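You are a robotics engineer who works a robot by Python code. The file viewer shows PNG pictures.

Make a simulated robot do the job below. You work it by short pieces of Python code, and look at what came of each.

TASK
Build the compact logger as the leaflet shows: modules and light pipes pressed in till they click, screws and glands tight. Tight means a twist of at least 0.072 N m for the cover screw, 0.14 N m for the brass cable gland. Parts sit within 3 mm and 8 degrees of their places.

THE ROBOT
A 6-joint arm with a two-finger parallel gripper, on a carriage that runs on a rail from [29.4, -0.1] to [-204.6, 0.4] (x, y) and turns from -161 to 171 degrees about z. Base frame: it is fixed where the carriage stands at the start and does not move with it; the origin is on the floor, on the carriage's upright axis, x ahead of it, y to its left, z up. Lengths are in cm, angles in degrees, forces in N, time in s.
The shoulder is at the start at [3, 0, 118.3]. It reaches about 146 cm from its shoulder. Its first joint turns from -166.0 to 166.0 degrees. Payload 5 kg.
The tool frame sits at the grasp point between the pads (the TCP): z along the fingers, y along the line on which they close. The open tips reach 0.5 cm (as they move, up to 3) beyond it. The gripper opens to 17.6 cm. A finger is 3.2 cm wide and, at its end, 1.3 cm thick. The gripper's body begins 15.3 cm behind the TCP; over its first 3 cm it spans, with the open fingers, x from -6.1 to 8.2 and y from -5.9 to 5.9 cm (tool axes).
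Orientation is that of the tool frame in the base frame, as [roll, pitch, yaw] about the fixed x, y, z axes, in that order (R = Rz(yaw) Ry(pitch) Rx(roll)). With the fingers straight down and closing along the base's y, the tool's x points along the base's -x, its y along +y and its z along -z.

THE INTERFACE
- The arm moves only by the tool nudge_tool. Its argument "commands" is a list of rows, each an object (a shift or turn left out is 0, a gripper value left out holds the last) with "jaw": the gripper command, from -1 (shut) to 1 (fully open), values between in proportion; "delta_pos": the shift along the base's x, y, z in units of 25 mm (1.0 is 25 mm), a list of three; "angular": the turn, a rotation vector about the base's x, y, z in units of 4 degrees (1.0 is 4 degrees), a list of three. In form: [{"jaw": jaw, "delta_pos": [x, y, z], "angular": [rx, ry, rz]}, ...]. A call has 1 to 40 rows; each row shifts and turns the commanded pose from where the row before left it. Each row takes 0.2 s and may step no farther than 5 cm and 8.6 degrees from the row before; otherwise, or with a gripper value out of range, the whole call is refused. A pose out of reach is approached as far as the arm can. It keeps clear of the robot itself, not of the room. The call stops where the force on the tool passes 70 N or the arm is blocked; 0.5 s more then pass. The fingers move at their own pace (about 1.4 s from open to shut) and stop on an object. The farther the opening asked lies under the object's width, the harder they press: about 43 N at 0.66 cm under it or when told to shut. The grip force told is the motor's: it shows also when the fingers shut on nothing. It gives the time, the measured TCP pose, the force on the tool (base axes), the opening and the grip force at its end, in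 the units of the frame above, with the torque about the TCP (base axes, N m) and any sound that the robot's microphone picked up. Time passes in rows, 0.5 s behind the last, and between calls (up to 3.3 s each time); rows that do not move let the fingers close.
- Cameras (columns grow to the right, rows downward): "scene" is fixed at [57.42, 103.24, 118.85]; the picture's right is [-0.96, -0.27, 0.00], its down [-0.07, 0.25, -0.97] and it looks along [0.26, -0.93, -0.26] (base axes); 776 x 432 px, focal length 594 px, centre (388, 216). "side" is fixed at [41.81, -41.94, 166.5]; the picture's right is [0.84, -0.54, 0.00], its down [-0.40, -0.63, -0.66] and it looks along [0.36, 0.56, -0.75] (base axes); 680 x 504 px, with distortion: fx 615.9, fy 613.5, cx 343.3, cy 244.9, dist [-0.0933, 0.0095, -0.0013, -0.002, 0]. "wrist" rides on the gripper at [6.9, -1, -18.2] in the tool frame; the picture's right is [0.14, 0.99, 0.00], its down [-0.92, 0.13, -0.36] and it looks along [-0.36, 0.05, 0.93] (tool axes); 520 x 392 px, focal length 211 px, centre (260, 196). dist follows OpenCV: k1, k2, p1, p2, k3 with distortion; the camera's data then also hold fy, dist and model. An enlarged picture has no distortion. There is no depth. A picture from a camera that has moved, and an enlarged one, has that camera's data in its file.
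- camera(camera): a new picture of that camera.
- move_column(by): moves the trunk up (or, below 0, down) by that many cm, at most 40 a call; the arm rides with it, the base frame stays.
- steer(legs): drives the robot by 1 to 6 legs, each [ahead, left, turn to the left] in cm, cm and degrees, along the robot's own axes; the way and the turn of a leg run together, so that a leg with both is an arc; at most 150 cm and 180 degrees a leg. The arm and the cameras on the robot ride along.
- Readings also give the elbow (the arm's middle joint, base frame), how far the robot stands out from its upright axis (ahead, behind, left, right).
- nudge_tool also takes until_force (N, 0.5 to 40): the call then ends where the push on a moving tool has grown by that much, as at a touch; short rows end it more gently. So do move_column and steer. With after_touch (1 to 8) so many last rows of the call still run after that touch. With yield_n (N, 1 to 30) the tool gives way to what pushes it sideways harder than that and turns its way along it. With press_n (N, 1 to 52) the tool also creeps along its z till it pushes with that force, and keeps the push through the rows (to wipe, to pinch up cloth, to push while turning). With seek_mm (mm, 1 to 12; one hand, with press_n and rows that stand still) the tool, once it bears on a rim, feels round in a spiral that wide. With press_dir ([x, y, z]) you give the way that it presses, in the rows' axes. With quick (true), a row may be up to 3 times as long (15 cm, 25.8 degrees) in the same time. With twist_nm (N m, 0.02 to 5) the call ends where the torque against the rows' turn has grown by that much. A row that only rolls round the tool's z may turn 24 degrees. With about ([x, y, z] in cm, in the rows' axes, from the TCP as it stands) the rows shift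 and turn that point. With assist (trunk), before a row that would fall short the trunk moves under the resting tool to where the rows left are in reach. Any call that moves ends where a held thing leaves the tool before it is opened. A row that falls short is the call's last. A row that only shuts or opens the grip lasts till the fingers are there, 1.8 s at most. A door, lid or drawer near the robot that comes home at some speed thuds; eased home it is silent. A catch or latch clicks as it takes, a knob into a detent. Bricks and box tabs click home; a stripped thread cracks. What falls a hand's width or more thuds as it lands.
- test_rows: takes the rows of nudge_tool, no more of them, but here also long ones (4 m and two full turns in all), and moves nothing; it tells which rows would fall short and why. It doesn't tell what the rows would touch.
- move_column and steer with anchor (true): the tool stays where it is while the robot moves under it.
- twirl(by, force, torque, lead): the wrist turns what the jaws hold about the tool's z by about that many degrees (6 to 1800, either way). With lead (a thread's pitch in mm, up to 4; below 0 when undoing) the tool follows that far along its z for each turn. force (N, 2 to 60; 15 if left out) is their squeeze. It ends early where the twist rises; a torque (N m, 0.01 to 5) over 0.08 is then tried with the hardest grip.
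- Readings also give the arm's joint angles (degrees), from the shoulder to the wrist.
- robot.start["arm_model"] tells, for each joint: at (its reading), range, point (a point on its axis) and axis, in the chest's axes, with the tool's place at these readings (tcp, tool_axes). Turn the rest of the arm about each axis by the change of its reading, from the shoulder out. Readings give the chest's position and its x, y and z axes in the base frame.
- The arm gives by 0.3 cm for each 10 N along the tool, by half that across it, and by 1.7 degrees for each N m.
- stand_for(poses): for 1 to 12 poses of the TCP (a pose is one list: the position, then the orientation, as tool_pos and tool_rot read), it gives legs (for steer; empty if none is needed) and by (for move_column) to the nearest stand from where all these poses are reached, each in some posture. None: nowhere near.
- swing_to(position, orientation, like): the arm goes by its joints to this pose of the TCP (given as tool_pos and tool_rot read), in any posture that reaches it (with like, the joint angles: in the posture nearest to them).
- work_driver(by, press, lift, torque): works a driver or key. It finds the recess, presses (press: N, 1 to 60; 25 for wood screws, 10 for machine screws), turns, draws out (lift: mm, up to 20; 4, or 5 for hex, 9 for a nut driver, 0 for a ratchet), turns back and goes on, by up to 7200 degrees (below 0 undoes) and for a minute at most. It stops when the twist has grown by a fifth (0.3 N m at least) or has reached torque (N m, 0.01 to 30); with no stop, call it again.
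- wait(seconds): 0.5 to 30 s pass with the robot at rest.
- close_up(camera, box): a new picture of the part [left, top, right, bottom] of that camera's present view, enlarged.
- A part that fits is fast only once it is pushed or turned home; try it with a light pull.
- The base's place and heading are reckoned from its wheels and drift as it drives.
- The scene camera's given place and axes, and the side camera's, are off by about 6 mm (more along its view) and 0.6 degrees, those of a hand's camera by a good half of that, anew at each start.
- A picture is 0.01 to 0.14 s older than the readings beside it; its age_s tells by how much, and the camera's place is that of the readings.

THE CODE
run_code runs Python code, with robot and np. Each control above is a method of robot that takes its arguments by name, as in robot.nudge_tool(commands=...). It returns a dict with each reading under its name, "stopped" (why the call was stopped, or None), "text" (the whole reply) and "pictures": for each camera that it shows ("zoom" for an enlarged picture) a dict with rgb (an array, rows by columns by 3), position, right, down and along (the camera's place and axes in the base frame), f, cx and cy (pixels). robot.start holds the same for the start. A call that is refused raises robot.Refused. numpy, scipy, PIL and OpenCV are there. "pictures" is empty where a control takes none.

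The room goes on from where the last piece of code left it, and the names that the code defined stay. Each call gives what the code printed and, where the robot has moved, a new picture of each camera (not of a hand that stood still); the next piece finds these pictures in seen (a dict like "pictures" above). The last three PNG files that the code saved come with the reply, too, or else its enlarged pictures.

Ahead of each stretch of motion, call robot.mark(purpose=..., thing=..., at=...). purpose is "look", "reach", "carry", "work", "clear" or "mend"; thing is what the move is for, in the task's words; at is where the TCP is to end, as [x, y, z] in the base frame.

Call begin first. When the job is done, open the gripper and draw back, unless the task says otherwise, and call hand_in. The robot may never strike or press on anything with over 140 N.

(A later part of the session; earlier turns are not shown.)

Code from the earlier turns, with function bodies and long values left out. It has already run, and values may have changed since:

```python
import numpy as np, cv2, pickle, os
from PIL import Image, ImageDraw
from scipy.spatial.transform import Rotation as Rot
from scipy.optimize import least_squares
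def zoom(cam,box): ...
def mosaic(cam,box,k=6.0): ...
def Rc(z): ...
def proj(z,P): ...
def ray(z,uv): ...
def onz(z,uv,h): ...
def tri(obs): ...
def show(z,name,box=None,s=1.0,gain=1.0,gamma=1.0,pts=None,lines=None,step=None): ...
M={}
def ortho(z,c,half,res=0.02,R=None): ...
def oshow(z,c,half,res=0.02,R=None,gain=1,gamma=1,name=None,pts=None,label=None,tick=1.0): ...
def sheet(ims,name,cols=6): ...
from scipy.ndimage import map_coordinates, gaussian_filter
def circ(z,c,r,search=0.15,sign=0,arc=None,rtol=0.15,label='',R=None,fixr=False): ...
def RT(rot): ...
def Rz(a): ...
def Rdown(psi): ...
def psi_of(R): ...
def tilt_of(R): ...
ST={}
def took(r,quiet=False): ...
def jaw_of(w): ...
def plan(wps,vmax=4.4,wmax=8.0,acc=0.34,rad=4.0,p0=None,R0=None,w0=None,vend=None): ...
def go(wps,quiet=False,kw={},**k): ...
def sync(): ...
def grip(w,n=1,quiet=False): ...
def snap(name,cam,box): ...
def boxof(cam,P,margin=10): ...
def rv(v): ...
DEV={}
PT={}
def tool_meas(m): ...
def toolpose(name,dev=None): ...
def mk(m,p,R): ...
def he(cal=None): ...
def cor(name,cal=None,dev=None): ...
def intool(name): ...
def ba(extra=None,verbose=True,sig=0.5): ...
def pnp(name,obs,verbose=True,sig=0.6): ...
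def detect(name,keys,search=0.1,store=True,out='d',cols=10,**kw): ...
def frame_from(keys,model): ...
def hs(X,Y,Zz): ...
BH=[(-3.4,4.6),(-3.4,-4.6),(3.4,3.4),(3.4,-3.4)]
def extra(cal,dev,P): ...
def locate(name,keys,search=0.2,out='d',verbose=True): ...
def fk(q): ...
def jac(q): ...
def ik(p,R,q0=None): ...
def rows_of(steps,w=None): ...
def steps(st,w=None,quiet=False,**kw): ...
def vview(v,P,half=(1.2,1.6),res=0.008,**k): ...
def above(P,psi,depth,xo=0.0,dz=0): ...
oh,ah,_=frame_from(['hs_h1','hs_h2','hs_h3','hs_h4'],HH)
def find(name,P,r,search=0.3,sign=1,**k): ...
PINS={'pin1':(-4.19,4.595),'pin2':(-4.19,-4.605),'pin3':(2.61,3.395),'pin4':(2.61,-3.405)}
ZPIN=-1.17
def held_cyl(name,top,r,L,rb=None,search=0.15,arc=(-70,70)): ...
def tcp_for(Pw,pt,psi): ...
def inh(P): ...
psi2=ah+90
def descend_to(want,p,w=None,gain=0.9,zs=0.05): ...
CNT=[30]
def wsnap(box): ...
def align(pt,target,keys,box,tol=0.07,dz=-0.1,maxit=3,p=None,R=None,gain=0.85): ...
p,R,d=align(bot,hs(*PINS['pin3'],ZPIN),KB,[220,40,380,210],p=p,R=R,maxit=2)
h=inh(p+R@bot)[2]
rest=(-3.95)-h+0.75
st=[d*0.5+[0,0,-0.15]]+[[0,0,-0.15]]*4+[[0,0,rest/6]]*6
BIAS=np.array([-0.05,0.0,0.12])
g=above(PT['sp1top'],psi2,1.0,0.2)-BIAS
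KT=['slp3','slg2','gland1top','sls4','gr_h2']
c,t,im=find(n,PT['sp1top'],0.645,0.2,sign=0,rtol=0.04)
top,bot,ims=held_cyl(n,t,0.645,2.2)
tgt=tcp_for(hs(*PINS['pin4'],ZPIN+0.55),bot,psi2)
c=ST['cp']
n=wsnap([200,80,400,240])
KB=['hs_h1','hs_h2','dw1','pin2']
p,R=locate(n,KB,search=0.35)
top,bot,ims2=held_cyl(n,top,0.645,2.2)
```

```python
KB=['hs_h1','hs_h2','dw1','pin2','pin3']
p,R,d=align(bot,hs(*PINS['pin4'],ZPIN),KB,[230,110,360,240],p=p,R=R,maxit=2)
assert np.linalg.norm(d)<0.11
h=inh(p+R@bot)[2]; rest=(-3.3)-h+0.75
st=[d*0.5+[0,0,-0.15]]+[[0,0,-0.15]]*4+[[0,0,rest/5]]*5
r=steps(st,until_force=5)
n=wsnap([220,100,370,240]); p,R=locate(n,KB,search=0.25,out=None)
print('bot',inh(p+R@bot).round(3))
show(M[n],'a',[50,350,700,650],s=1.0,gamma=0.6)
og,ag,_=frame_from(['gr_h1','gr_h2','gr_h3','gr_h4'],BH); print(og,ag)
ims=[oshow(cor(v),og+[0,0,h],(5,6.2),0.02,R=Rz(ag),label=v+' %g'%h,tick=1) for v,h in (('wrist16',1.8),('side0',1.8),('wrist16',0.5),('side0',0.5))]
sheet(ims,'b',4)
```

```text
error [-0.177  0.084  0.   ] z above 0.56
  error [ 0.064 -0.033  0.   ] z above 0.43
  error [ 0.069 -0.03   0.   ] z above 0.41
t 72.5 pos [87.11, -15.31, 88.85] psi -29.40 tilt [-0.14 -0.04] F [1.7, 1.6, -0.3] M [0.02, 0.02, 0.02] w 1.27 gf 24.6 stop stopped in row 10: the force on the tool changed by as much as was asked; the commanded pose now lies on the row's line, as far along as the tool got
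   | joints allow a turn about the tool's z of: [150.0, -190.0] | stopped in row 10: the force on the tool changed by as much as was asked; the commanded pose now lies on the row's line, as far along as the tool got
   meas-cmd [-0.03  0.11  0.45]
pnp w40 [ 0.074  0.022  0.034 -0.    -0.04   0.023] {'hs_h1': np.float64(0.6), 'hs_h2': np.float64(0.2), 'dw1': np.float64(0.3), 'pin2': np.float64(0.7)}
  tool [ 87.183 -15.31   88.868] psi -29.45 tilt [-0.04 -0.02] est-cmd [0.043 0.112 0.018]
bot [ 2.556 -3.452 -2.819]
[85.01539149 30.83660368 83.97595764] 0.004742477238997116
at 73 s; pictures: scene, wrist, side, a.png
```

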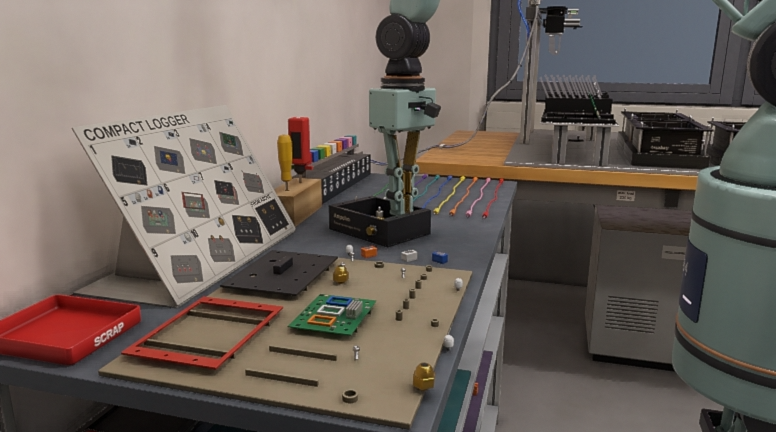

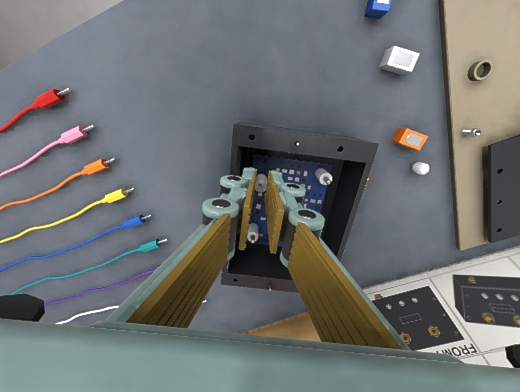

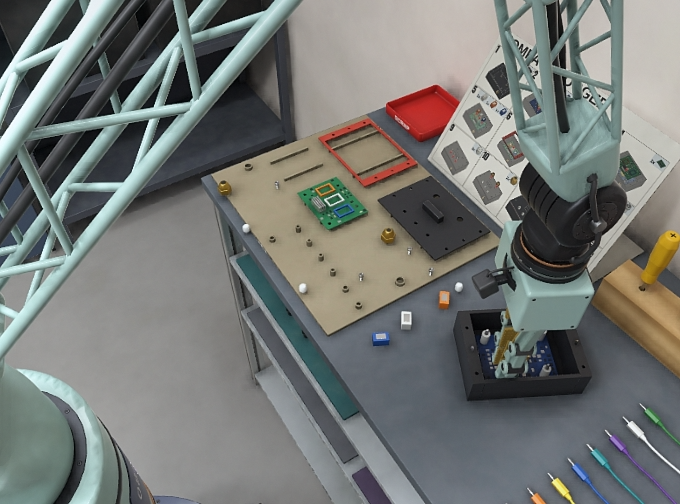

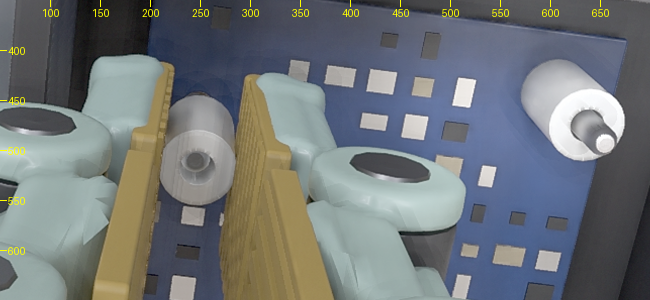

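View /workdir/runs/start0/b.png

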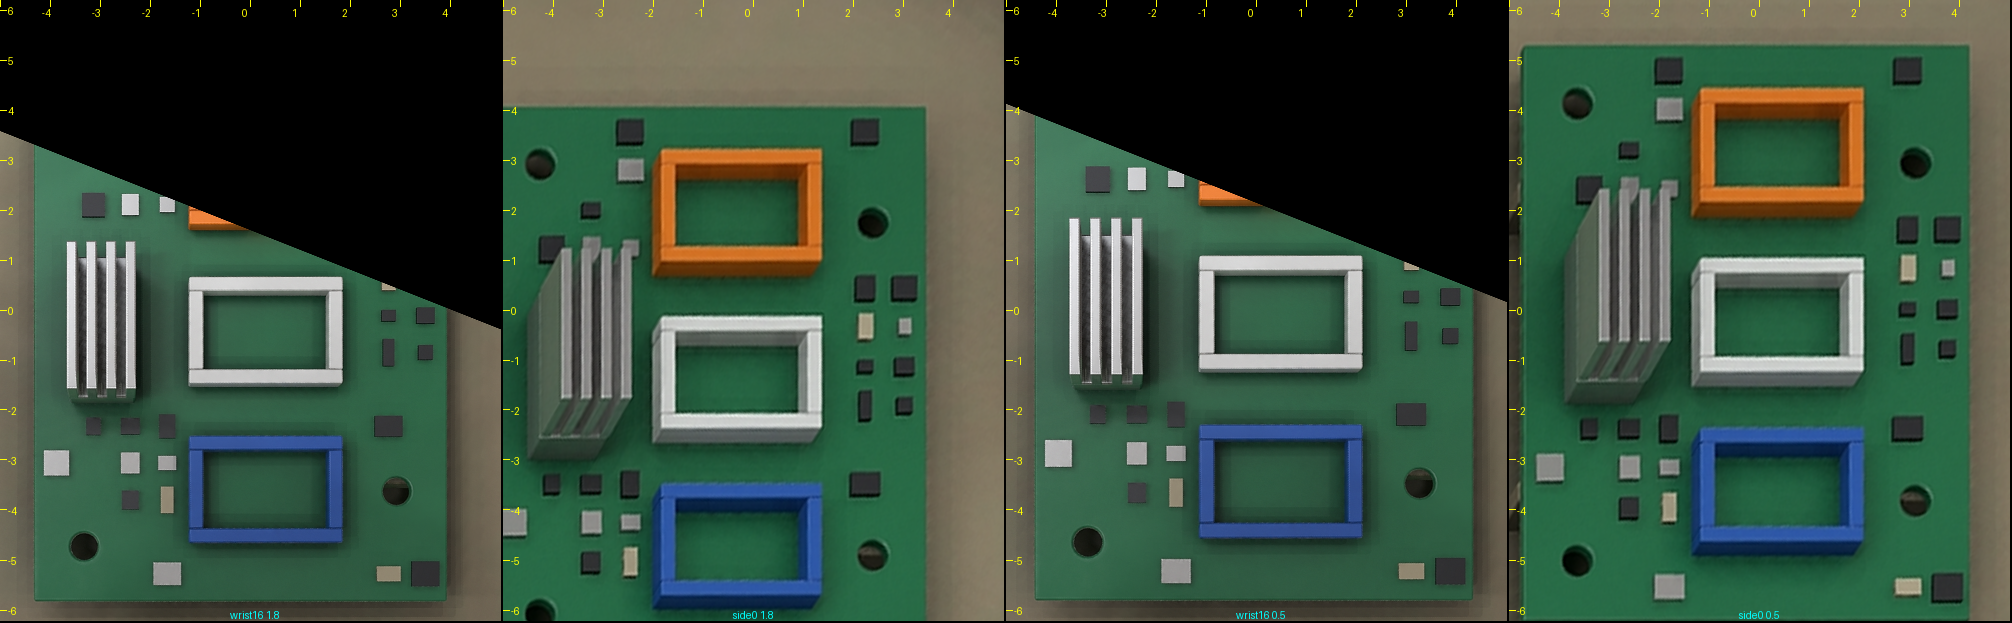

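```python
robot.mark(purpose='clear',thing='spacer',at=(ST['cp']+[0,0,4]).round(1).tolist())
grip(1.8,quiet=True)
n=wsnap([220,150,340,215]); show(M[n],'e',s=0.8,gamma=0.6)
BIAS=np.array([-0.1,0.0,0.05])
HSK=og+Rz(ag)@[-2.85,0,1.5]
g=above(HSK,ag,1.15,0.0)-BIAS
robot.mark(purpose='reach',thing='green board',at=g.round(1).tolist())
c=ST['cp']
go([(np.r_[c[:2],94.4],None,1.8),(g+[0,0,6.0],ag,4.1),(g+[0,0,1.7],None,4.1)],rad=[2,3],vend=0.5)
n=wsnap([100,40,420,280])
KT=['slp3','sls2','sls3','sls4','gr_h1','gr_h2','slg2']
p,R=locate(n,KT,search=0.35)
print('sink in tool',((HSK-p)@R).round(3)); show(M[n],'a',s=0.45,gamma=0.8,pts=proj(cor(n),[og+Rz(ag)@[x,y,1.5] for x in (-3.7,-2.3) for y in (-1.5,1.5)]))
s=snap('side41','side',[450,290,600,405]); show(s,'b',s=0.8,gamma=0.7)
```

```text
t 77.1 pos [82.27, 30.74, 88.79] psi 0.20 tilt [0.2 0.1] F [0.4, -0.2, -0.6] M [-0.01, 0.03, -0.06] w 4.03 gf 0.1 stop None
   | joints allow a turn about the tool's z of: [140.0, -200.0]
   rows 16 meas-cmd [ 0.   -0.1   0.11]
pnp w42 [-0.023 -0.064 -0.011 -0.004 -0.053 -0.082] {'slp3': np.float64(0.6), 'sls2': np.float64(0.2), 'sls3': np.float64(0.4), 'sls4': np.float64(0.2), 'gr_h1': np.float64(0.4), 'gr_h2': np.float64(1.0)}
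  tool [82.262 30.709 88.752] psi 0.01 tilt [0.32 0.02] est-cmd [-0.004 -0.127  0.076]
sink in tool [0.114 0.126 3.276]
at 77 s; pictures: scene, wrist, side, d.png, a.png, b.png
```

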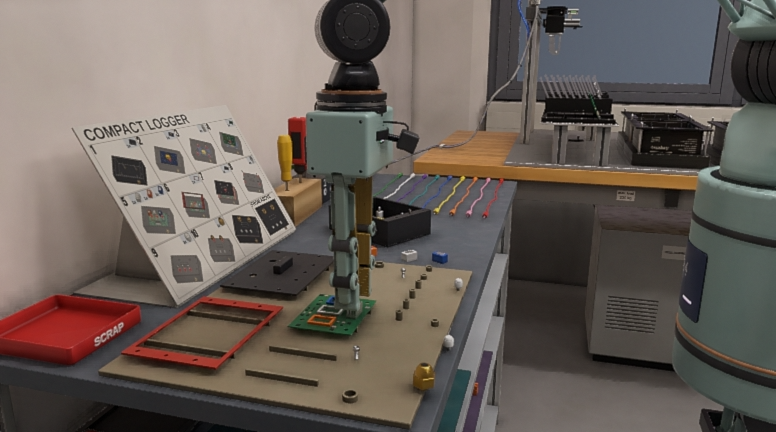

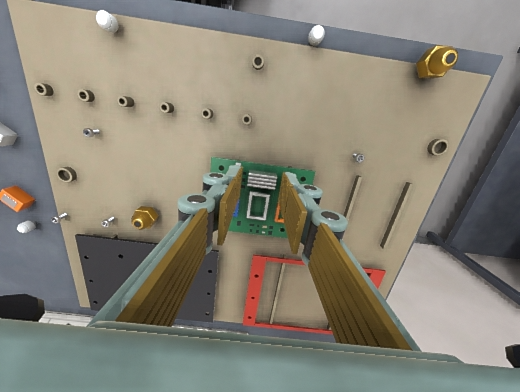

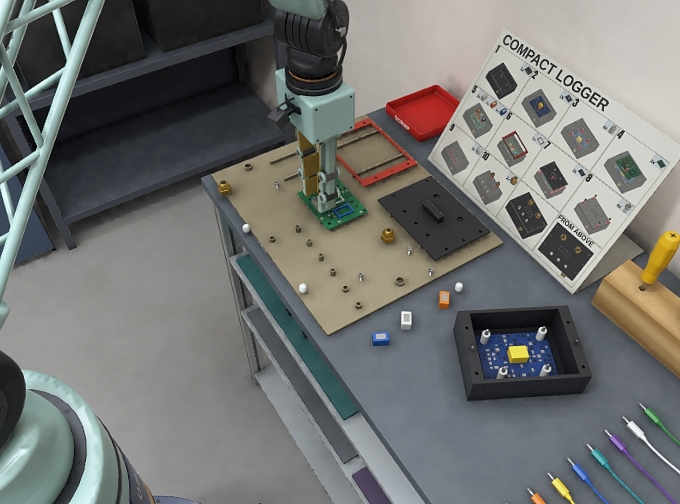

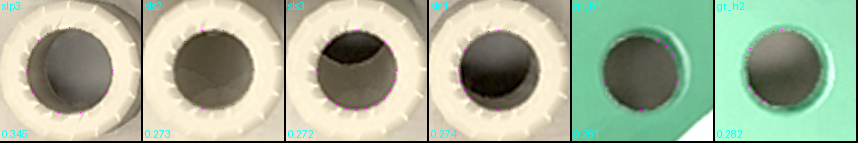

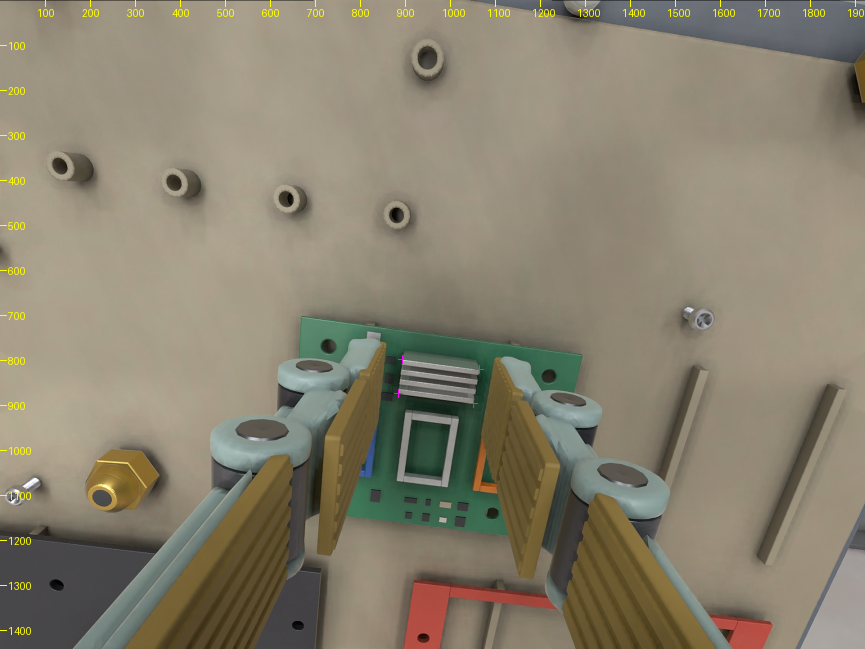

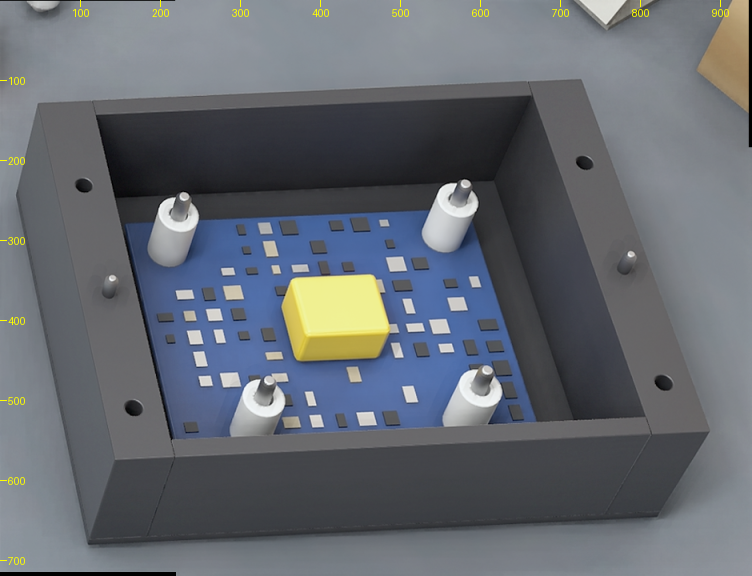

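```python
HSK=og+Rz(ag)@[-2.9,0,1.5]
descend_to(above(HSK,ag,1.05,0.0),p,w=3.8,gain=0.8)
n=wsnap([100,40,420,240]); p,R=locate(n,['slp3','sls2','sls3','sls4'],search=0.25,out=None)
t=(HSK-p)@R; print('sink in tool',t.round(3)); assert abs(t[1])<0.2
grip(2.1)
n=wsnap([100,40,420,260]); p,R=locate(n,['slp3','sls2','sls3','sls4'],search=0.25,out=None)
z=cor(n)
ims=[]
for k in ('gr_h1','gr_h2'):
    c,r_,im=circ(z,PT[k],0.285,0.15,1); ims.append(im); print(k,(c-PT[k]).round(3),((c-p)@R).round(3),r_)
sheet(ims,'e'); show(M[n],'a',[500,600,1450,1250],s=0.8,gamma=0.8)
```

```text
t 78.4 pos [82.05, 30.88, 87.16] psi 0.20 tilt [0.1 0. ] F [-0.5, -0.6, -0.9] M [0.03, 0.0, 0.0] w 3.88 gf 0.0 stop None
   | joints allow a turn about the tool's z of: [140.0, -200.0]
   rows 5 meas-cmd [-0.1  -0.06  0.06]
pnp w43 [ 0.052 -0.02  -0.037 -0.012 -0.057 -0.082] {'slp3': np.float64(0.6), 'sls2': np.float64(0.2), 'sls3': np.float64(0.3), 'sls4': np.float64(0.1)}
  tool [82.136 30.922 87.149] psi 0.03 tilt [ 0.19 -0.04] est-cmd [-0.012 -0.016  0.05 ]
sink in tool [ 0.026 -0.084  1.673]
t 78.9 pos [82.04, 30.87, 87.14] psi 0.20 tilt [0.1 0. ] F [0.0, 0.2, 2.9] M [0.01, -0.01, 0.0] w 2.99 gf 34.6 stop None
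   | mean force: [-0.49, 0.12, 1.05] | joints allow a turn about the tool's z of: [140.0, -200.0]
pnp w44 [ 0.044 -0.022 -0.031 -0.017 -0.053 -0.081] {'slp3': np.float64(0.6), 'sls2': np.float64(0.2), 'sls3': np.float64(0.3), 'sls4': np.float64(0.1)}
  tool [82.118 30.911 87.14 ] psi 0.03 tilt [ 0.19 -0.04] est-cmd [-0.03  -0.028  0.04 ]
gr_h1 [0.011 0.092 0.   ] [0.504 4.621 3.157] 0.2678801864575496
gr_h2 [-0.036  0.113  0.   ] [ 0.551 -4.557  3.171] 0.27804571427055325
at 79 s; pictures: scene, wrist, side, e.png, a.png
```

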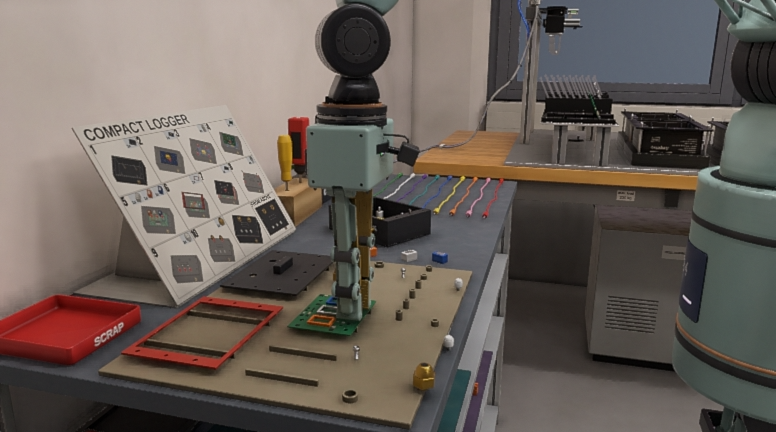

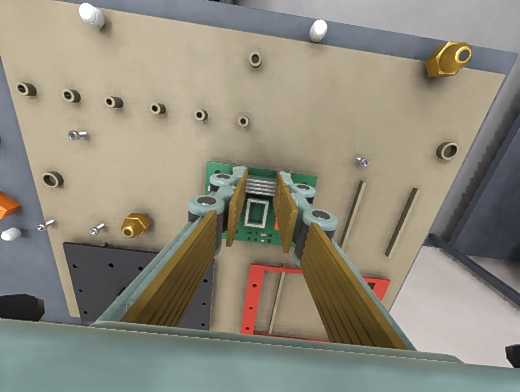

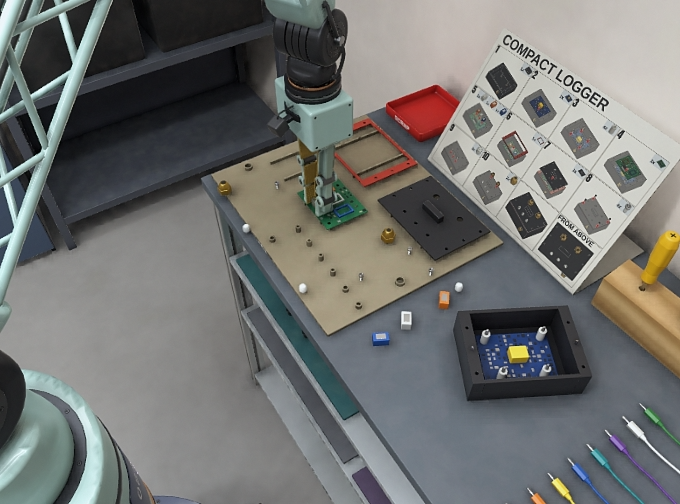

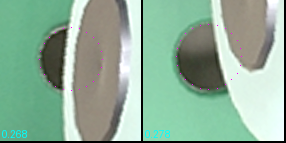

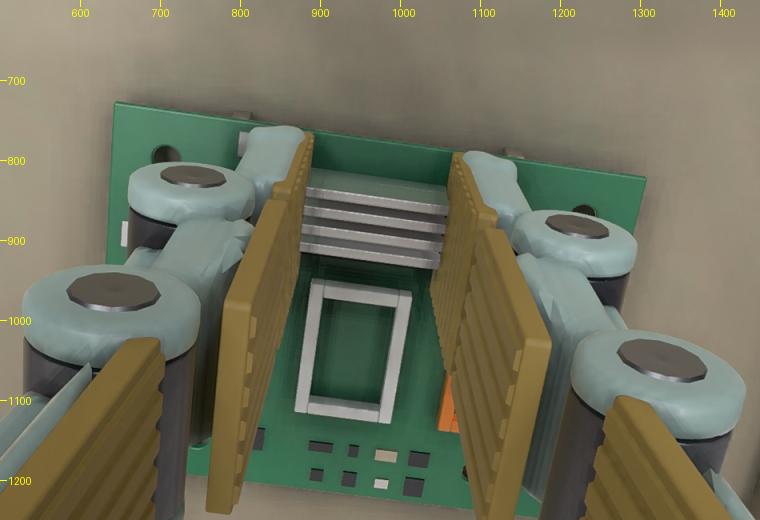

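```python
src7=r'''
def seg(A,B,n=None):
    A=np.array(A,float);B=np.array(B,float); L=np.linalg.norm(B-A); n=n or max(3,int(L/0.12))
    t=(np.arange(n)+0.5)/n; return np.c_[A+(B-A)*t[:,None],np.tile((B-A)/L,(n,1))]
def ring(c,r,a0=0,a1=360,n=24):
    a=np.radians(a0+(a1-a0)*(np.arange(n)+0.5)/n); c=np.array(c,float)
    return np.c_[c[0]+r*np.cos(a),c[1]+r*np.sin(a),np.full(n,c[2]),-np.sin(a),np.cos(a),np.zeros(n)]
def rect(c,hx,hy,m=0.15,sides='nsew'):
    x,y,z=c; S={'e':seg((x+hx,y-hy+m,z),(x+hx,y+hy-m,z)),'n':seg((x+hx-m,y+hy,z),(x-hx+m,y+hy,z)),'w':seg((x-hx,y+hy-m,z),(x-hx,y-hy+m,z)),'s':seg((x-hx+m,y-hy,z),(x+hx-m,y-hy,z))}
    return np.vstack([S[k] for k in sides])
def edgefit(vs,o,Rm,sig=(1,1,1,3,3,3),rng=(10,5,3,2.5),out=None,s=1.0,gamma=0.7,verbose=True,thr=0.08):
    """vs: list of (camera dict, samples Nx6 in the part frame)"""
    o=np.array(o,float); x=np.zeros(6); G=[]
    for z,Sm in vs:
        uv=proj(z,o+Sm[:,:3]@Rm.T); l,t=np.maximum(0,uv.min(0)-40).astype(int); r_,b=(uv.max(0)+40).astype(int)
        G.append((gaussian_filter(np.sqrt(z['rgb'][t:b,l:r_].astype(np.float32)+4),(0.7,0.7,0)),np.array([l,t])))
    def pose(x): return o+Rm@x[:3],Rm@rv(x[3:])
    for w in rng:
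        oo,RR=pose(x); D=[]
        for (z,Sm),(g,lt) in zip(vs,G):
            P=oo+Sm[:,:3]@RR.T; uv=proj(z,P); tg=proj(z,P+0.01*Sm[:,3:6]@RR.T)-uv; tg/=np.linalg.norm(tg,axis=1,keepdims=True); nn=np.c_[-tg[:,1],tg[:,0]]
            ds=np.arange(-w-0.5,w+0.51,0.25); q=uv[:,None]+ds[None,:,None]*nn[:,None]-0.5-lt
            pr=np.stack([sum(map_coordinates(g[...,k],[q[...,1]+a*tg[:,None,1],q[...,0]+a*tg[:,None,0]],order=1,mode='nearest') for a in (-1.5,0,1.5))/3 for k in range(3)],-1)
            e=np.linalg.norm(pr[:,4:]-pr[:,:-4],axis=-1); dd=ds[2:-2]
            e=gaussian_filter(e,(0,1.0))*np.exp(-0.5*(dd/(w*1.5))**2); j=e.argmax(1); ok=(j>0)&(j<len(dd)-1)&(e.max(1)>thr)
            D.append((z,Sm[ok,:3],uv[ok]+dd[j[ok],None]*nn[ok],nn[ok]))
        def f(x):
            oo,RR=pose(x); e=np.concatenate([((proj(z,oo+P@RR.T)-u)*n_).sum(1) for z,P,u,n_ in D])/max(0.7,w/5)
            return np.r_[0.4*np.sign(e)*np.sqrt(np.log1p(e*e)),x/np.array(sig)]
        sol=least_squares(f,x,x_scale=0.1); x=sol.x
    oo,RR=pose(x)
    if verbose: print('edgefit dx',x.round(3),[(len(P),round(float(np.median(np.abs(((proj(z,oo+P@RR.T)-u)*n_).sum(1)))),2)) for z,P,u,n_ in D])
    if out is not None:
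        ims=[]
        for z,Sm in vs:
            uv=proj(z,oo+Sm[:,:3]@RR.T); l,t=np.maximum(0,uv.min(0)-25).astype(int); r_,b=(uv.max(0)+25).astype(int)
            im=show(z,None,[l,t,r_,b],s=s,gamma=gamma); d=ImageDraw.Draw(im)
            for u in uv: d.ellipse([(u[0]-l)*s-1.1,(u[1]-t)*s-1.1,(u[0]-l)*s+0.1,(u[1]-t)*s+0.1],fill=(255,0,255))
            ims.append(im)
        W=sum(i.size[0]+2 for i in ims); im=Image.new('RGB',(W,max(i.size[1] for i in ims))); x0=0
        for i in ims: im.paste(i,(x0,0)); x0+=i.size[0]+2
        im.save(out+'.png')
    return oo,RR
def rel(Rm,R0): return Rot.from_matrix(R0.T@Rm).as_rotvec(degrees=True)
'''
open('lib7.py','w').write(src7); exec(src7)
GW=np.vstack([seg((-4.5,5.6,0),(-4.5,-5.6,0)),seg((-4.4,5.8,0),(-2.6,5.8,0)),seg((-4.4,-5.8,0),(-2.6,-5.8,0)),rect((0.5,0,0.45),1.63,1.13,sides='nse'),seg((4.5,-1.5,0),(4.5,1.5,0))])
o_,R_=edgefit([(cor(n),GW)],og+[0,0.1,0],Rz(ag),sig=(1,1,0.01,0.1,0.1,3),out='e',s=0.8)
pg_t=(o_-p)@R; Rg_t=R.T@R_; print(pg_t,rel(R_,np.eye(3)))
psi=ah+psi_of(R)-rel(R_,np.eye(3))[2]
tgt=tcp_for(hs(-0.79,0,1.5),pg_t,psi)
robot.mark(purpose='carry',thing='green board',at=(tgt-[0,0,3.5]).round(1).tolist())
c=ST['cp']
go([(np.r_[c[:2],95.0],None,None),(np.r_[tgt[:2],96.0],psi,None),(tgt,None,None)],rad=[4.5,1.6],vend=0.5)
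n=wsnap([150,90,400,260]); p,R=locate(n,['hs_h1','hs_h3','dw1','dw2'],search=0.35)
snap('side45','side',[450,280,600,405]); snap('scene45','scene',[320,175,440,250])
sheet([show(M['side45'],None,s=0.7,gamma=0.7),show(M['scene45'],None,s=1.0,gamma=0.7)],'b',2)
```

```text
edgefit dx [ 0.035 -0.015 -0.009  0.002  0.059 -0.303] [(195, 0.65)]
[-2.92193073  0.01184557  3.18231264] [ 0.00162179  0.05913795 -0.29835355]
t 83.5 pos [93.12, -11.34, 92.48] psi -118.70 tilt [-0.18  0.1 ] F [-0.6, -0.4, -2.0] M [0.0, 0.0, -0.02] w 2.99 gf 34.2 stop None
   | joints allow a turn about the tool's z of: [60.0, -280.0]
   rows 21 meas-cmd [0.04 0.04 0.02]
pnp w45 [-0.066  0.002  0.005  0.002  0.044 -0.045] {'hs_h1': np.float64(0.4), 'hs_h3': np.float64(1.3), 'dw1': np.float64(0.2), 'dw2': np.float64(0.7)}
  tool [ 92.966 -11.339  92.458] psi -118.74 tilt [-0.27  0.12] est-cmd [-0.11   0.039  0.001]
at 84 s; pictures: scene, wrist, side, e.png, d.png, b.png
```

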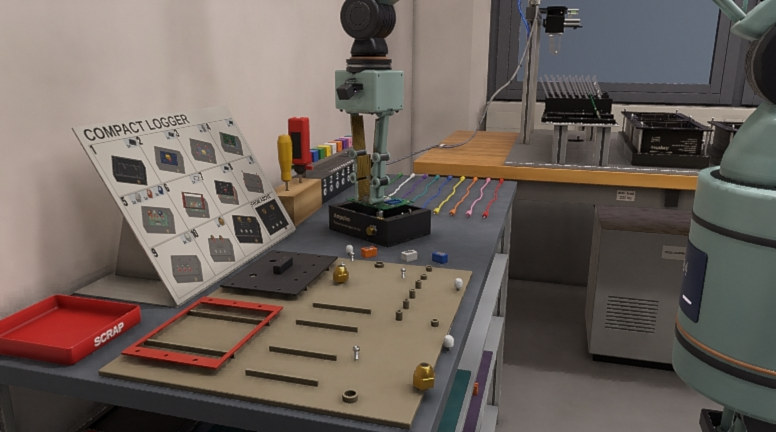

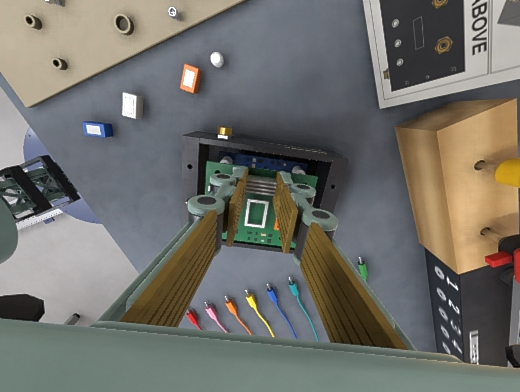

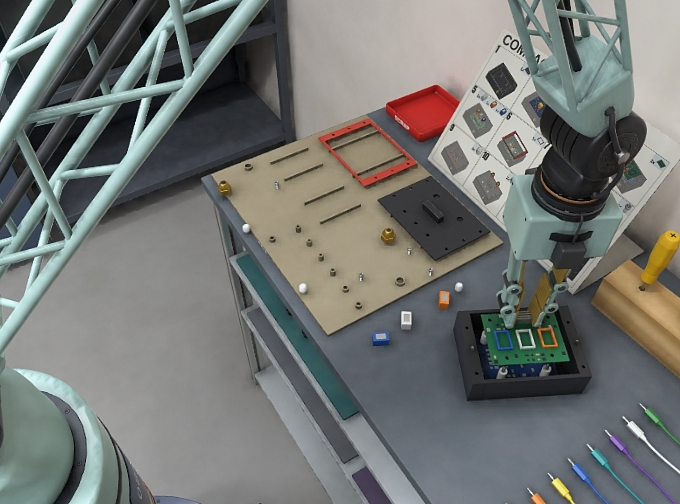

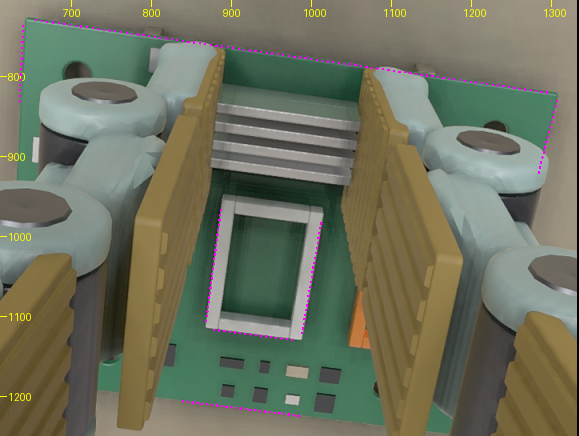

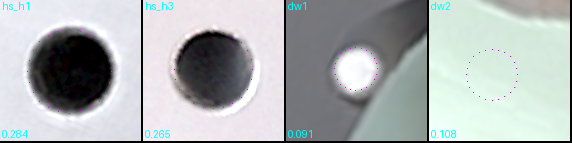

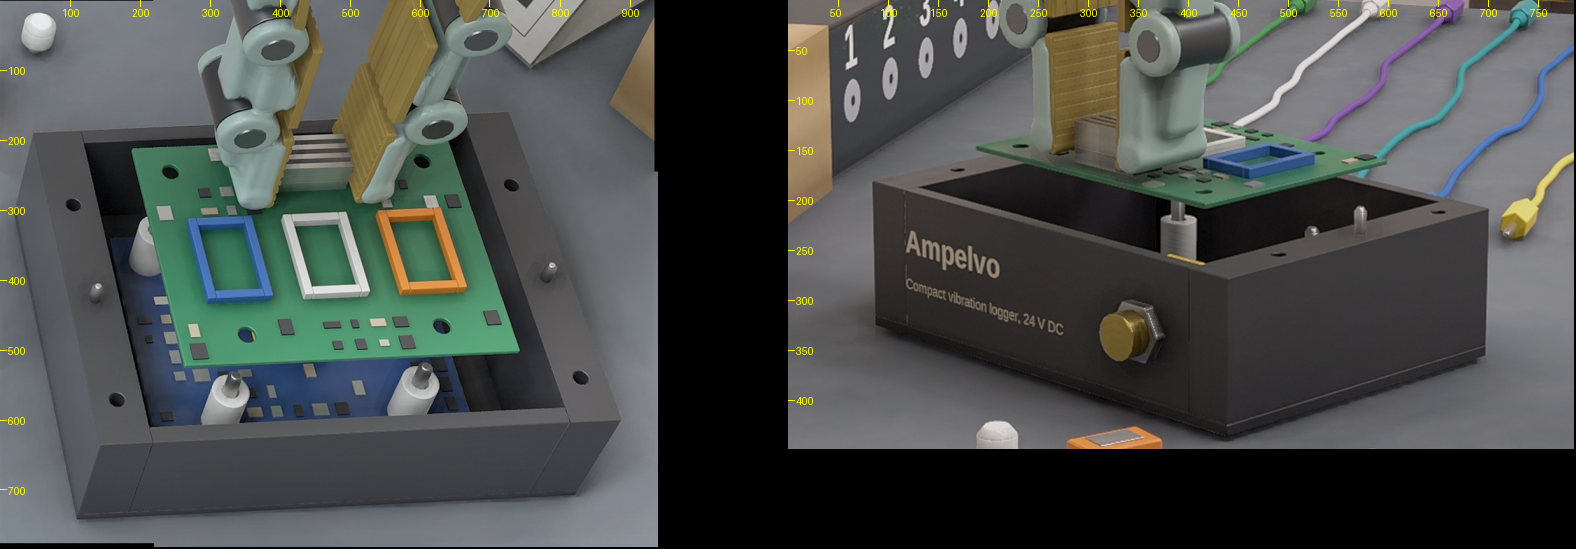

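```python
p,R=locate(n,['hs_h1','hs_h3','dw1'],search=0.15,out=None)
holes=[ring((x,y,0),0.3) for x,y in BH]
GS=np.vstack(holes+[seg((-4.5,5.7,0),(-4.5,4.5,0)),seg((-4.5,-5.7,0),(-4.5,-3.6,0)),seg((-3,5.8,0),(4.4,5.8,0))])
GC=np.vstack([holes[0],holes[1],holes[3],seg((4.5,-5.7,0),(4.5,-1,0)),seg((-4.4,5.8,0),(-2.6,5.8,0))])
GW=np.vstack([seg((-4.5,5.6,0),(-4.5,-5.6,0)),seg((-4.4,5.8,0),(-3.6,5.8,0)),seg((-4.4,-5.8,0),(-3.0,-5.8,0)),seg((4.5,-1.5,0),(4.5,1.5,0))])
o_,R_=edgefit([(cor('side45'),GS),(cor('scene45'),GC),(cor(n),GW)],p+R@pg_t,R@Rg_t,sig=(1,1,1,3,3,3),out='e',s=0.85)
print('board in housing',inh(o_).round(3),rel(R_,Rz(ah)).round(2),'in tool',((o_-p)@R).round(3))
```

```text
pnp w45 [-0.074 -0.008 -0.003 -0.009  0.022 -0.087] {'hs_h1': np.float64(0.3), 'hs_h3': np.float64(0.3), 'dw1': np.float64(0.2)}
  tool [ 92.957 -11.349  92.45 ] psi -118.78 tilt [-0.25  0.11] est-cmd [-0.119  0.029 -0.007]
edgefit dx [-0.053 -0.021  0.037  0.136 -0.158 -0.054] [(176, 0.25), (119, 0.44), (131, 0.48)]
board in housing [-0.81  -0.155  1.531] [-0.09  0.06 -0.08] in tool [-2.869 -0.009  3.145]
at 84 s; pictures: e.png
```

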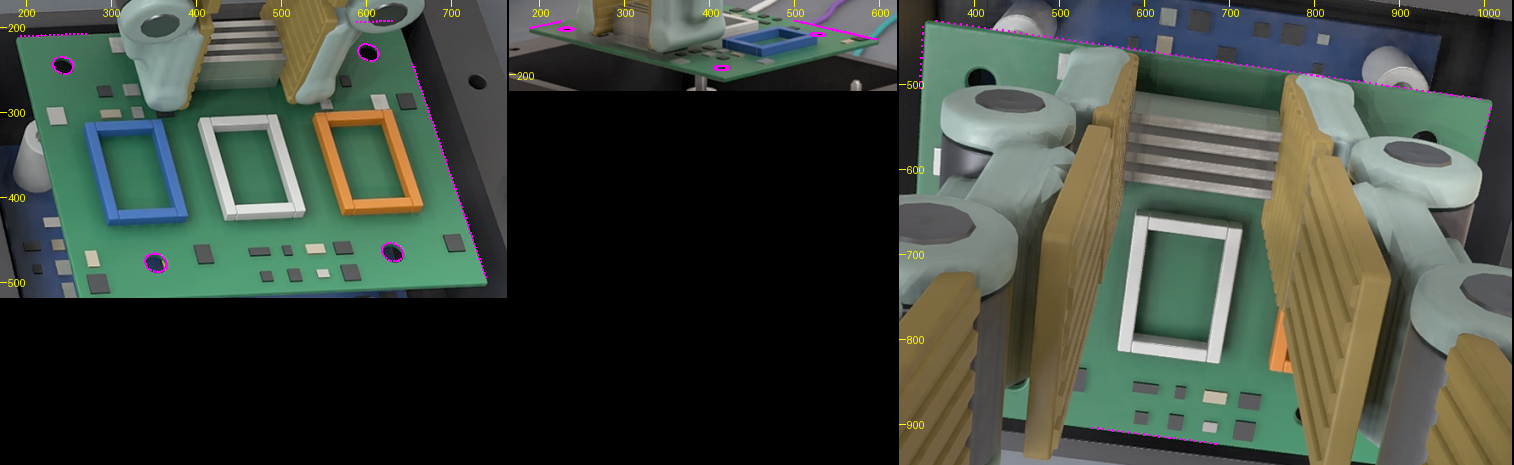

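```python
pg_t=(o_-p)@R; Rg_t=R.T@R_
d=hs(-0.79,0,-0.5)-o_
go([(ST['cp']+[d[0]*0.85,d[1]*0.85,d[2]],ST['cpsi']+0.05,None)],vmax=0.9,vend=0.6)
KF=['hs_h1','hs_h3','dw1']; bx=[160,120,370,215]
n=wsnap(bx); p,R=locate(n,KF,search=0.3)
p,R,d=align(pg_t,hs(-0.79,0,ZPIN+0.17),KF,bx,p=p,R=R,maxit=2,tol=0.075)
print(rel(R@Rg_t,Rz(ah)))
assert np.linalg.norm(d)<0.11
h=inh(p+R@pg_t)[2]; k=int(np.ceil((h+2.04+0.35)/0.14))
r=steps([d*0.5+[0,0,-0.14]]+[[0,0,-0.14]]*(k-1),until_force=6)
n=wsnap([150,110,390,230]); p,R=locate(n,KF,search=0.3,out=None)
print('board in housing',inh(p+R@pg_t).round(3))
snap('side46','side',[450,290,600,405]); show(M['side46'],'b',s=0.9,gamma=0.7)
```

```text
t 84.9 pos [93.15, -11.42, 90.44] psi -118.80 tilt [-0.18  0.1 ] F [0.1, 0.1, -1.0] M [0.01, -0.03, 0.02] w 2.99 gf 34.5 stop None
   | joints allow a turn about the tool's z of: [60.0, -280.0]
   rows 6 meas-cmd [-0.03  0.04  0.01]
pnp w46 [ 0.034  0.01   0.017 -0.006  0.009  0.017] {'hs_h1': np.float64(0.3), 'hs_h3': np.float64(0.1), 'dw1': np.float64(0.3)}
  tool [ 93.135 -11.404  90.48 ] psi -118.84 tilt [-0.2   0.08] est-cmd [-0.048  0.053  0.054]
  error [-0.058  0.027  0.   ] z above 0.56
[-0.03600598  0.06087209 -0.13689392]
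t 88.0 pos [93.19, -11.43, 88.96] psi -118.70 tilt [-0.14 -0.04] F [0.2, 0.5, 0.1] M [0.01, -0.07, 0.02] w 2.99 gf 34.1 stop stopped in row 13: the force on the tool changed by as much as was asked; the commanded pose now lies on the row's line, as far along as the tool got
   | joints allow a turn about the tool's z of: [60.0, -280.0] | stopped in row 13: the force on the tool changed by as much as was asked; the commanded pose now lies on the row's line, as far along as the tool got
   meas-cmd [0.03 0.05 0.49]
pnp w47 [-0.021 -0.022 -0.015 -0.011  0.02  -0.034] {'hs_h1': np.float64(0.4), 'hs_h3': np.float64(0.2), 'dw1': np.float64(0.4)}
  tool [ 93.096 -11.455  88.92 ] psi -118.78 tilt [-0.15 -0.05] est-cmd [-0.061  0.021 -0.04 ]
board in housing [-0.78   0.027 -1.994]
at 88 s; pictures: scene, wrist, side, d.png, b.png
```

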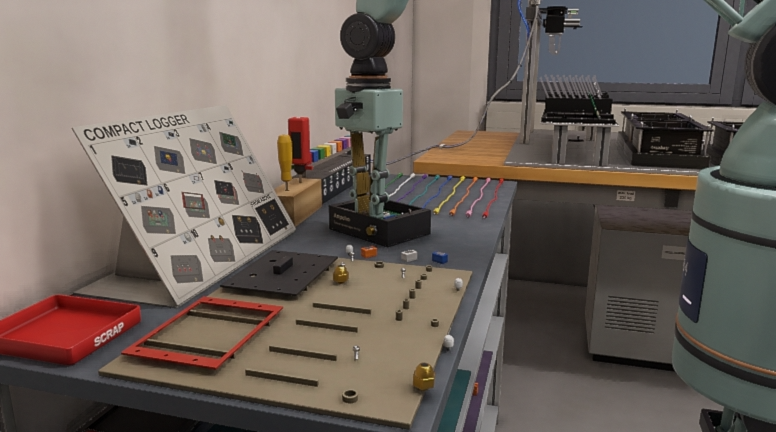

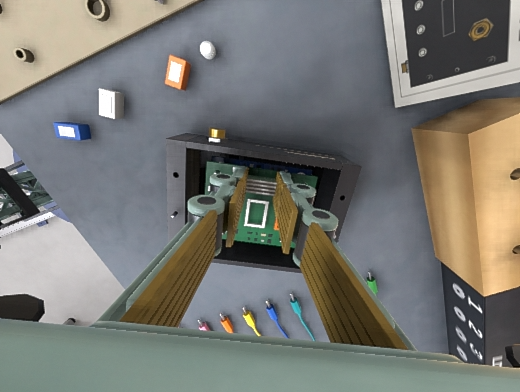

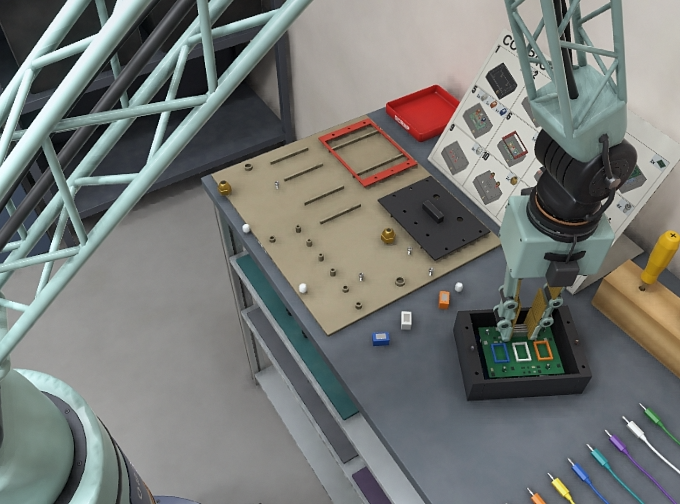

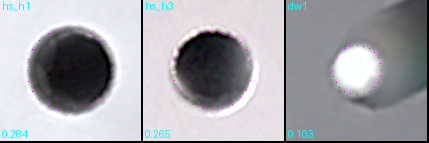

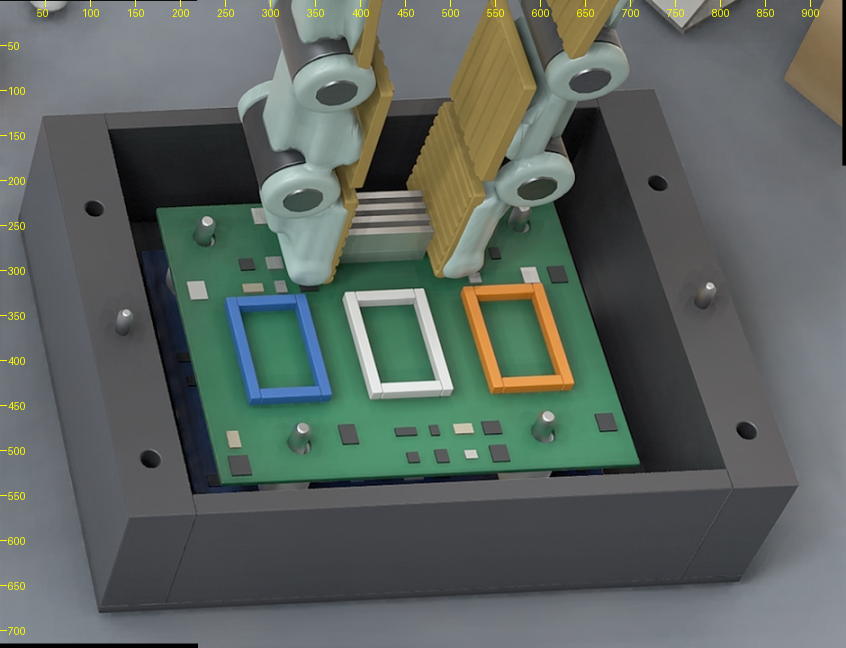

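```python
snap('side47m','side',[360,280,470,355]); snap('scene47m','scene',[340,230,460,275])
n=wsnap([20,20,240,160]); DEV[n]=DEV['w47'].copy(); nm=n
ims=[oshow(cor(v),[83.5,1,83.7],(11,3.5),0.02,label=v,gamma=0.8) for v in (n,'side47m','wrist10')]
sheet(ims,'a',1)
```

```text
at 88 s; pictures: a.png
```

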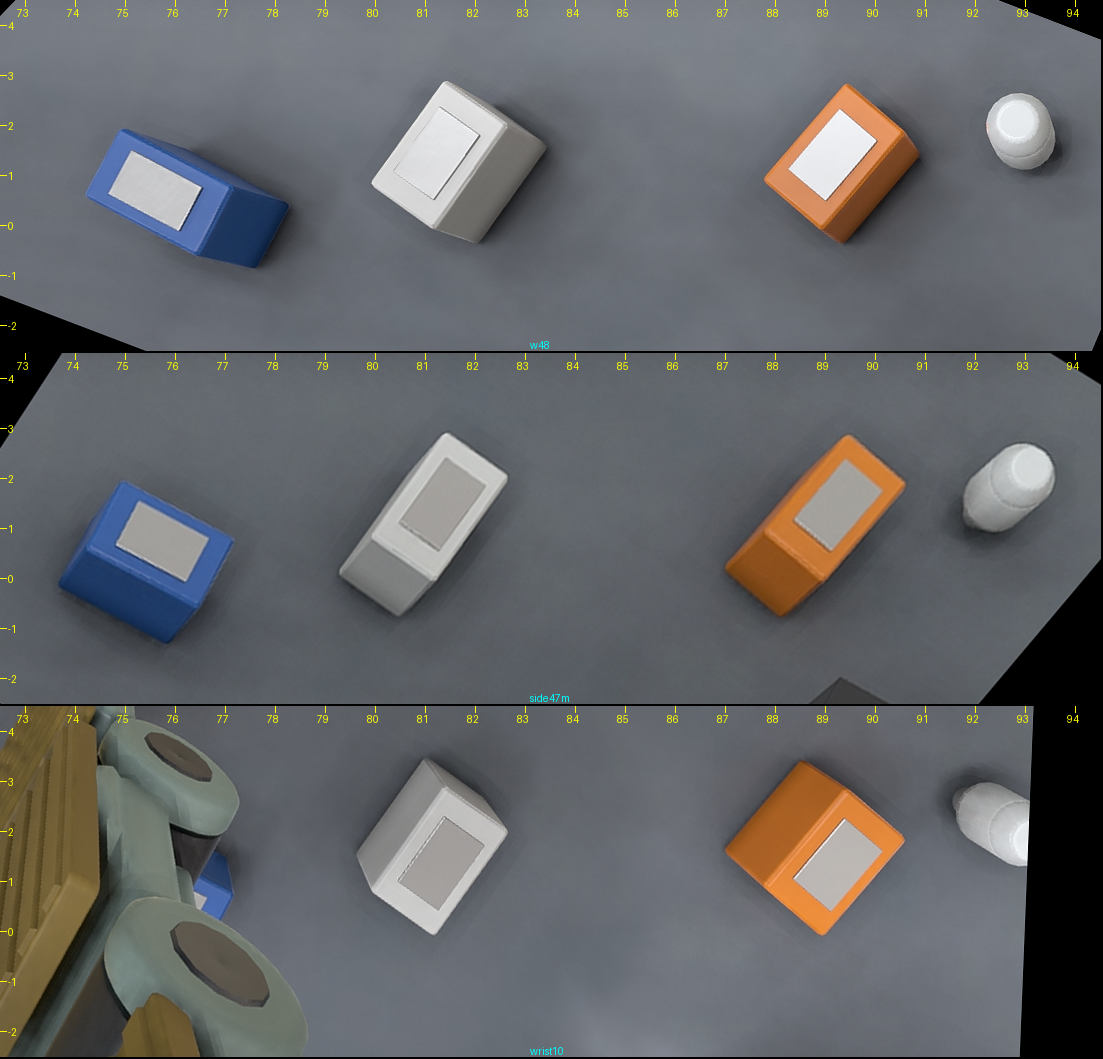

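```python
LAB=rect((0,0,0),0.8,0.5,m=0.06)
MOD={}
for k,(x,y,a) in {'blue':(75.67,0.68,-28),'white':(81.3,1.43,54),'orange':(89.2,1.4,48.5)}.items():
    vs=[(cor(nm),LAB),(cor('side47m'),LAB)]+([(cor('wrist10'),LAB)] if k!='blue' else [])
    o_,R_=edgefit(vs,[x,y,83.78],Rz(a),sig=(1,1,1,0.01,0.01,5),rng=(6,4,3,2))
    MOD[k]=(o_,rel(R_,np.eye(3))[2]); print(k,MOD[k])
o_,a_=MOD['white']
ims=[oshow(cor(v),o_-[0,0,0.1],(2,1.6),0.008,R=Rz(a_),label=v,tick=0.5) for v in (nm,'wrist10')]
Rv=np.stack([Rz(a_)[:,0],[0,0,1],-Rz(a_)[:,1]],1)
ims.append(oshow(cor('scene47m'),o_+Rz(a_)@[0,0.8,-0.8],(2,1.6),0.008,R=Rv,tick=0.5))
sheet(ims,'a',3)
```

```text
edgefit dx [ 0.022  0.004  0.038  0.    -0.     0.23 ] [(38, 0.31), (38, 0.25)]
blue (array([75.69101111,  0.67314812, 83.81750918]), np.float64(-27.76995505736043))
edgefit dx [-0.017  0.006  0.033 -0.    -0.    -0.096] [(35, 1.03), (38, 0.19), (35, 0.3)]
white (array([81.28478456,  1.41954017, 83.81310763]), np.float64(53.90433353406875))
edgefit dx [-0.022  0.012  0.043 -0.     0.     0.951] [(38, 0.89), (38, 0.13), (38, 0.14)]
orange (array([89.17607852,  1.39130775, 83.82254359]), np.float64(49.45103454675163))
at 88 s; pictures: a.png
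```

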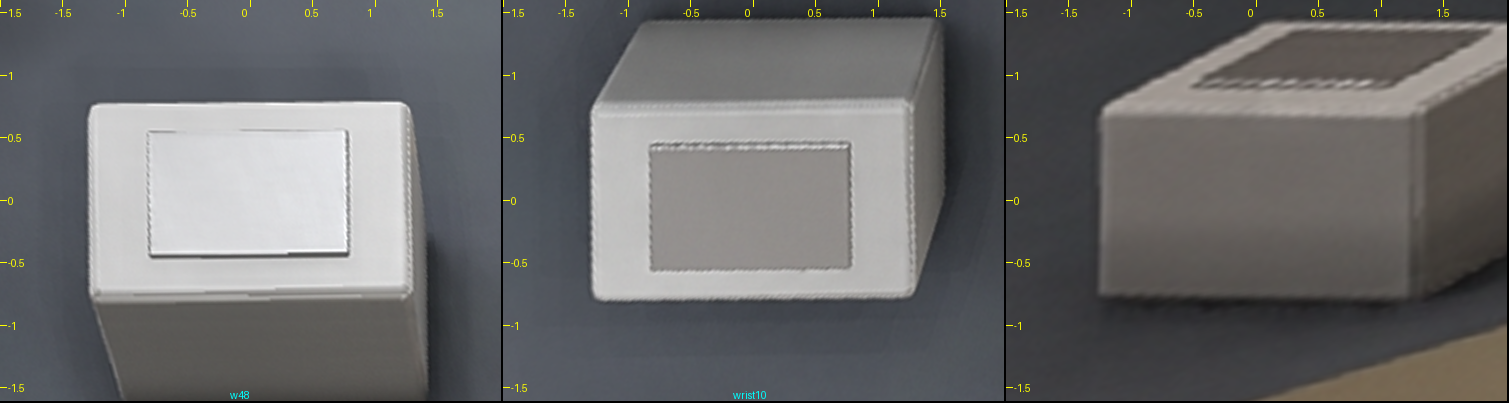

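```python
robot.mark(purpose='clear',thing='green board',at=(ST['cp']+[0,0,4]).round(1).tolist())
grip(3.6,quiet=True)
o_,a_=MOD['white']; pm=a_-180
g=above(o_-[0,0,0.04],pm,0.85,0.1)-BIAS
robot.mark(purpose='reach',thing='white module',at=g.round(1).tolist())
c=ST['cp']
go([(np.r_[c[:2],93.8],None,3.6),(np.r_[g[:2],93.2],pm,2.7),(g+[0,0,1.4],None,2.7)],rad=[1.8,2.5],vend=0.5)
n=wsnap([100,20,460,260])
KM=['slp1','slp2','sls1','slg1','hs_h1']
p,R=locate(n,KM,search=0.35)
o2,R2=edgefit([(cor(n),LAB)],o_,Rz(a_),sig=(1,1,0.01,0.01,0.01,5),out='e',s=2); print(((o2-p)@R).round(3),rel(R2,np.eye(3))[2]-180-psi_of(R))
s=snap('side48','side',[450,290,600,405])
SOCK={'orange':3.4,'white':0.0,'blue':-3.4}
GS=np.vstack(holes+[seg((-4.5,5.7,0),(-4.5,-5.7,0)),seg((-4.4,5.8,0),(4.4,5.8,0))])
ogb,Rgb=edgefit([(cor('side48'),GS)],hs(-0.79,0,-2.02),Rz(ah),sig=(1,1,0.02,0.05,0.05,2),out='b',s=0.9); print('green board',inh(ogb).round(3),rel(Rgb,Rz(ah)))
```

```text
t 91.1 pos [81.26, 1.35, 86.73] psi -126.10 tilt [-0.08  0.06] F [-0.8, 0.6, -0.5] M [-0.04, -0.01, -0.01] w 2.68 gf 0.0 stop None
   | joints allow a turn about the tool's z of: [40.0, -300.0]
   rows 10 meas-cmd [-0.07  0.01 -0.24]
pnp w49 [-0.003 -0.074  0.     0.004 -0.028 -0.045] {'slp1': np.float64(1.7), 'slp2': np.float64(1.4), 'sls1': np.float64(0.6), 'slg1': np.float64(1.1), 'hs_h1': np.float64(0.1)}
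  tool [81.207  1.234 86.665] psi -126.15 tilt [-0.06  0.  ] est-cmd [-0.119 -0.105 -0.309]
edgefit dx [ 0.007  0.009  0.    -0.     0.    -0.089] [(38, 0.45)]
[ 0.205 -0.054  2.851] -0.038323529974320536
edgefit dx [ 0.039  0.031  0.004  0.017  0.007 -0.027] [(256, 0.25)]
green board [-0.751  0.031 -2.016] [ 0.01654706  0.0066281  -0.02724566]
at 91 s; pictures: scene, wrist, side, d.png, e.png, b.png
```

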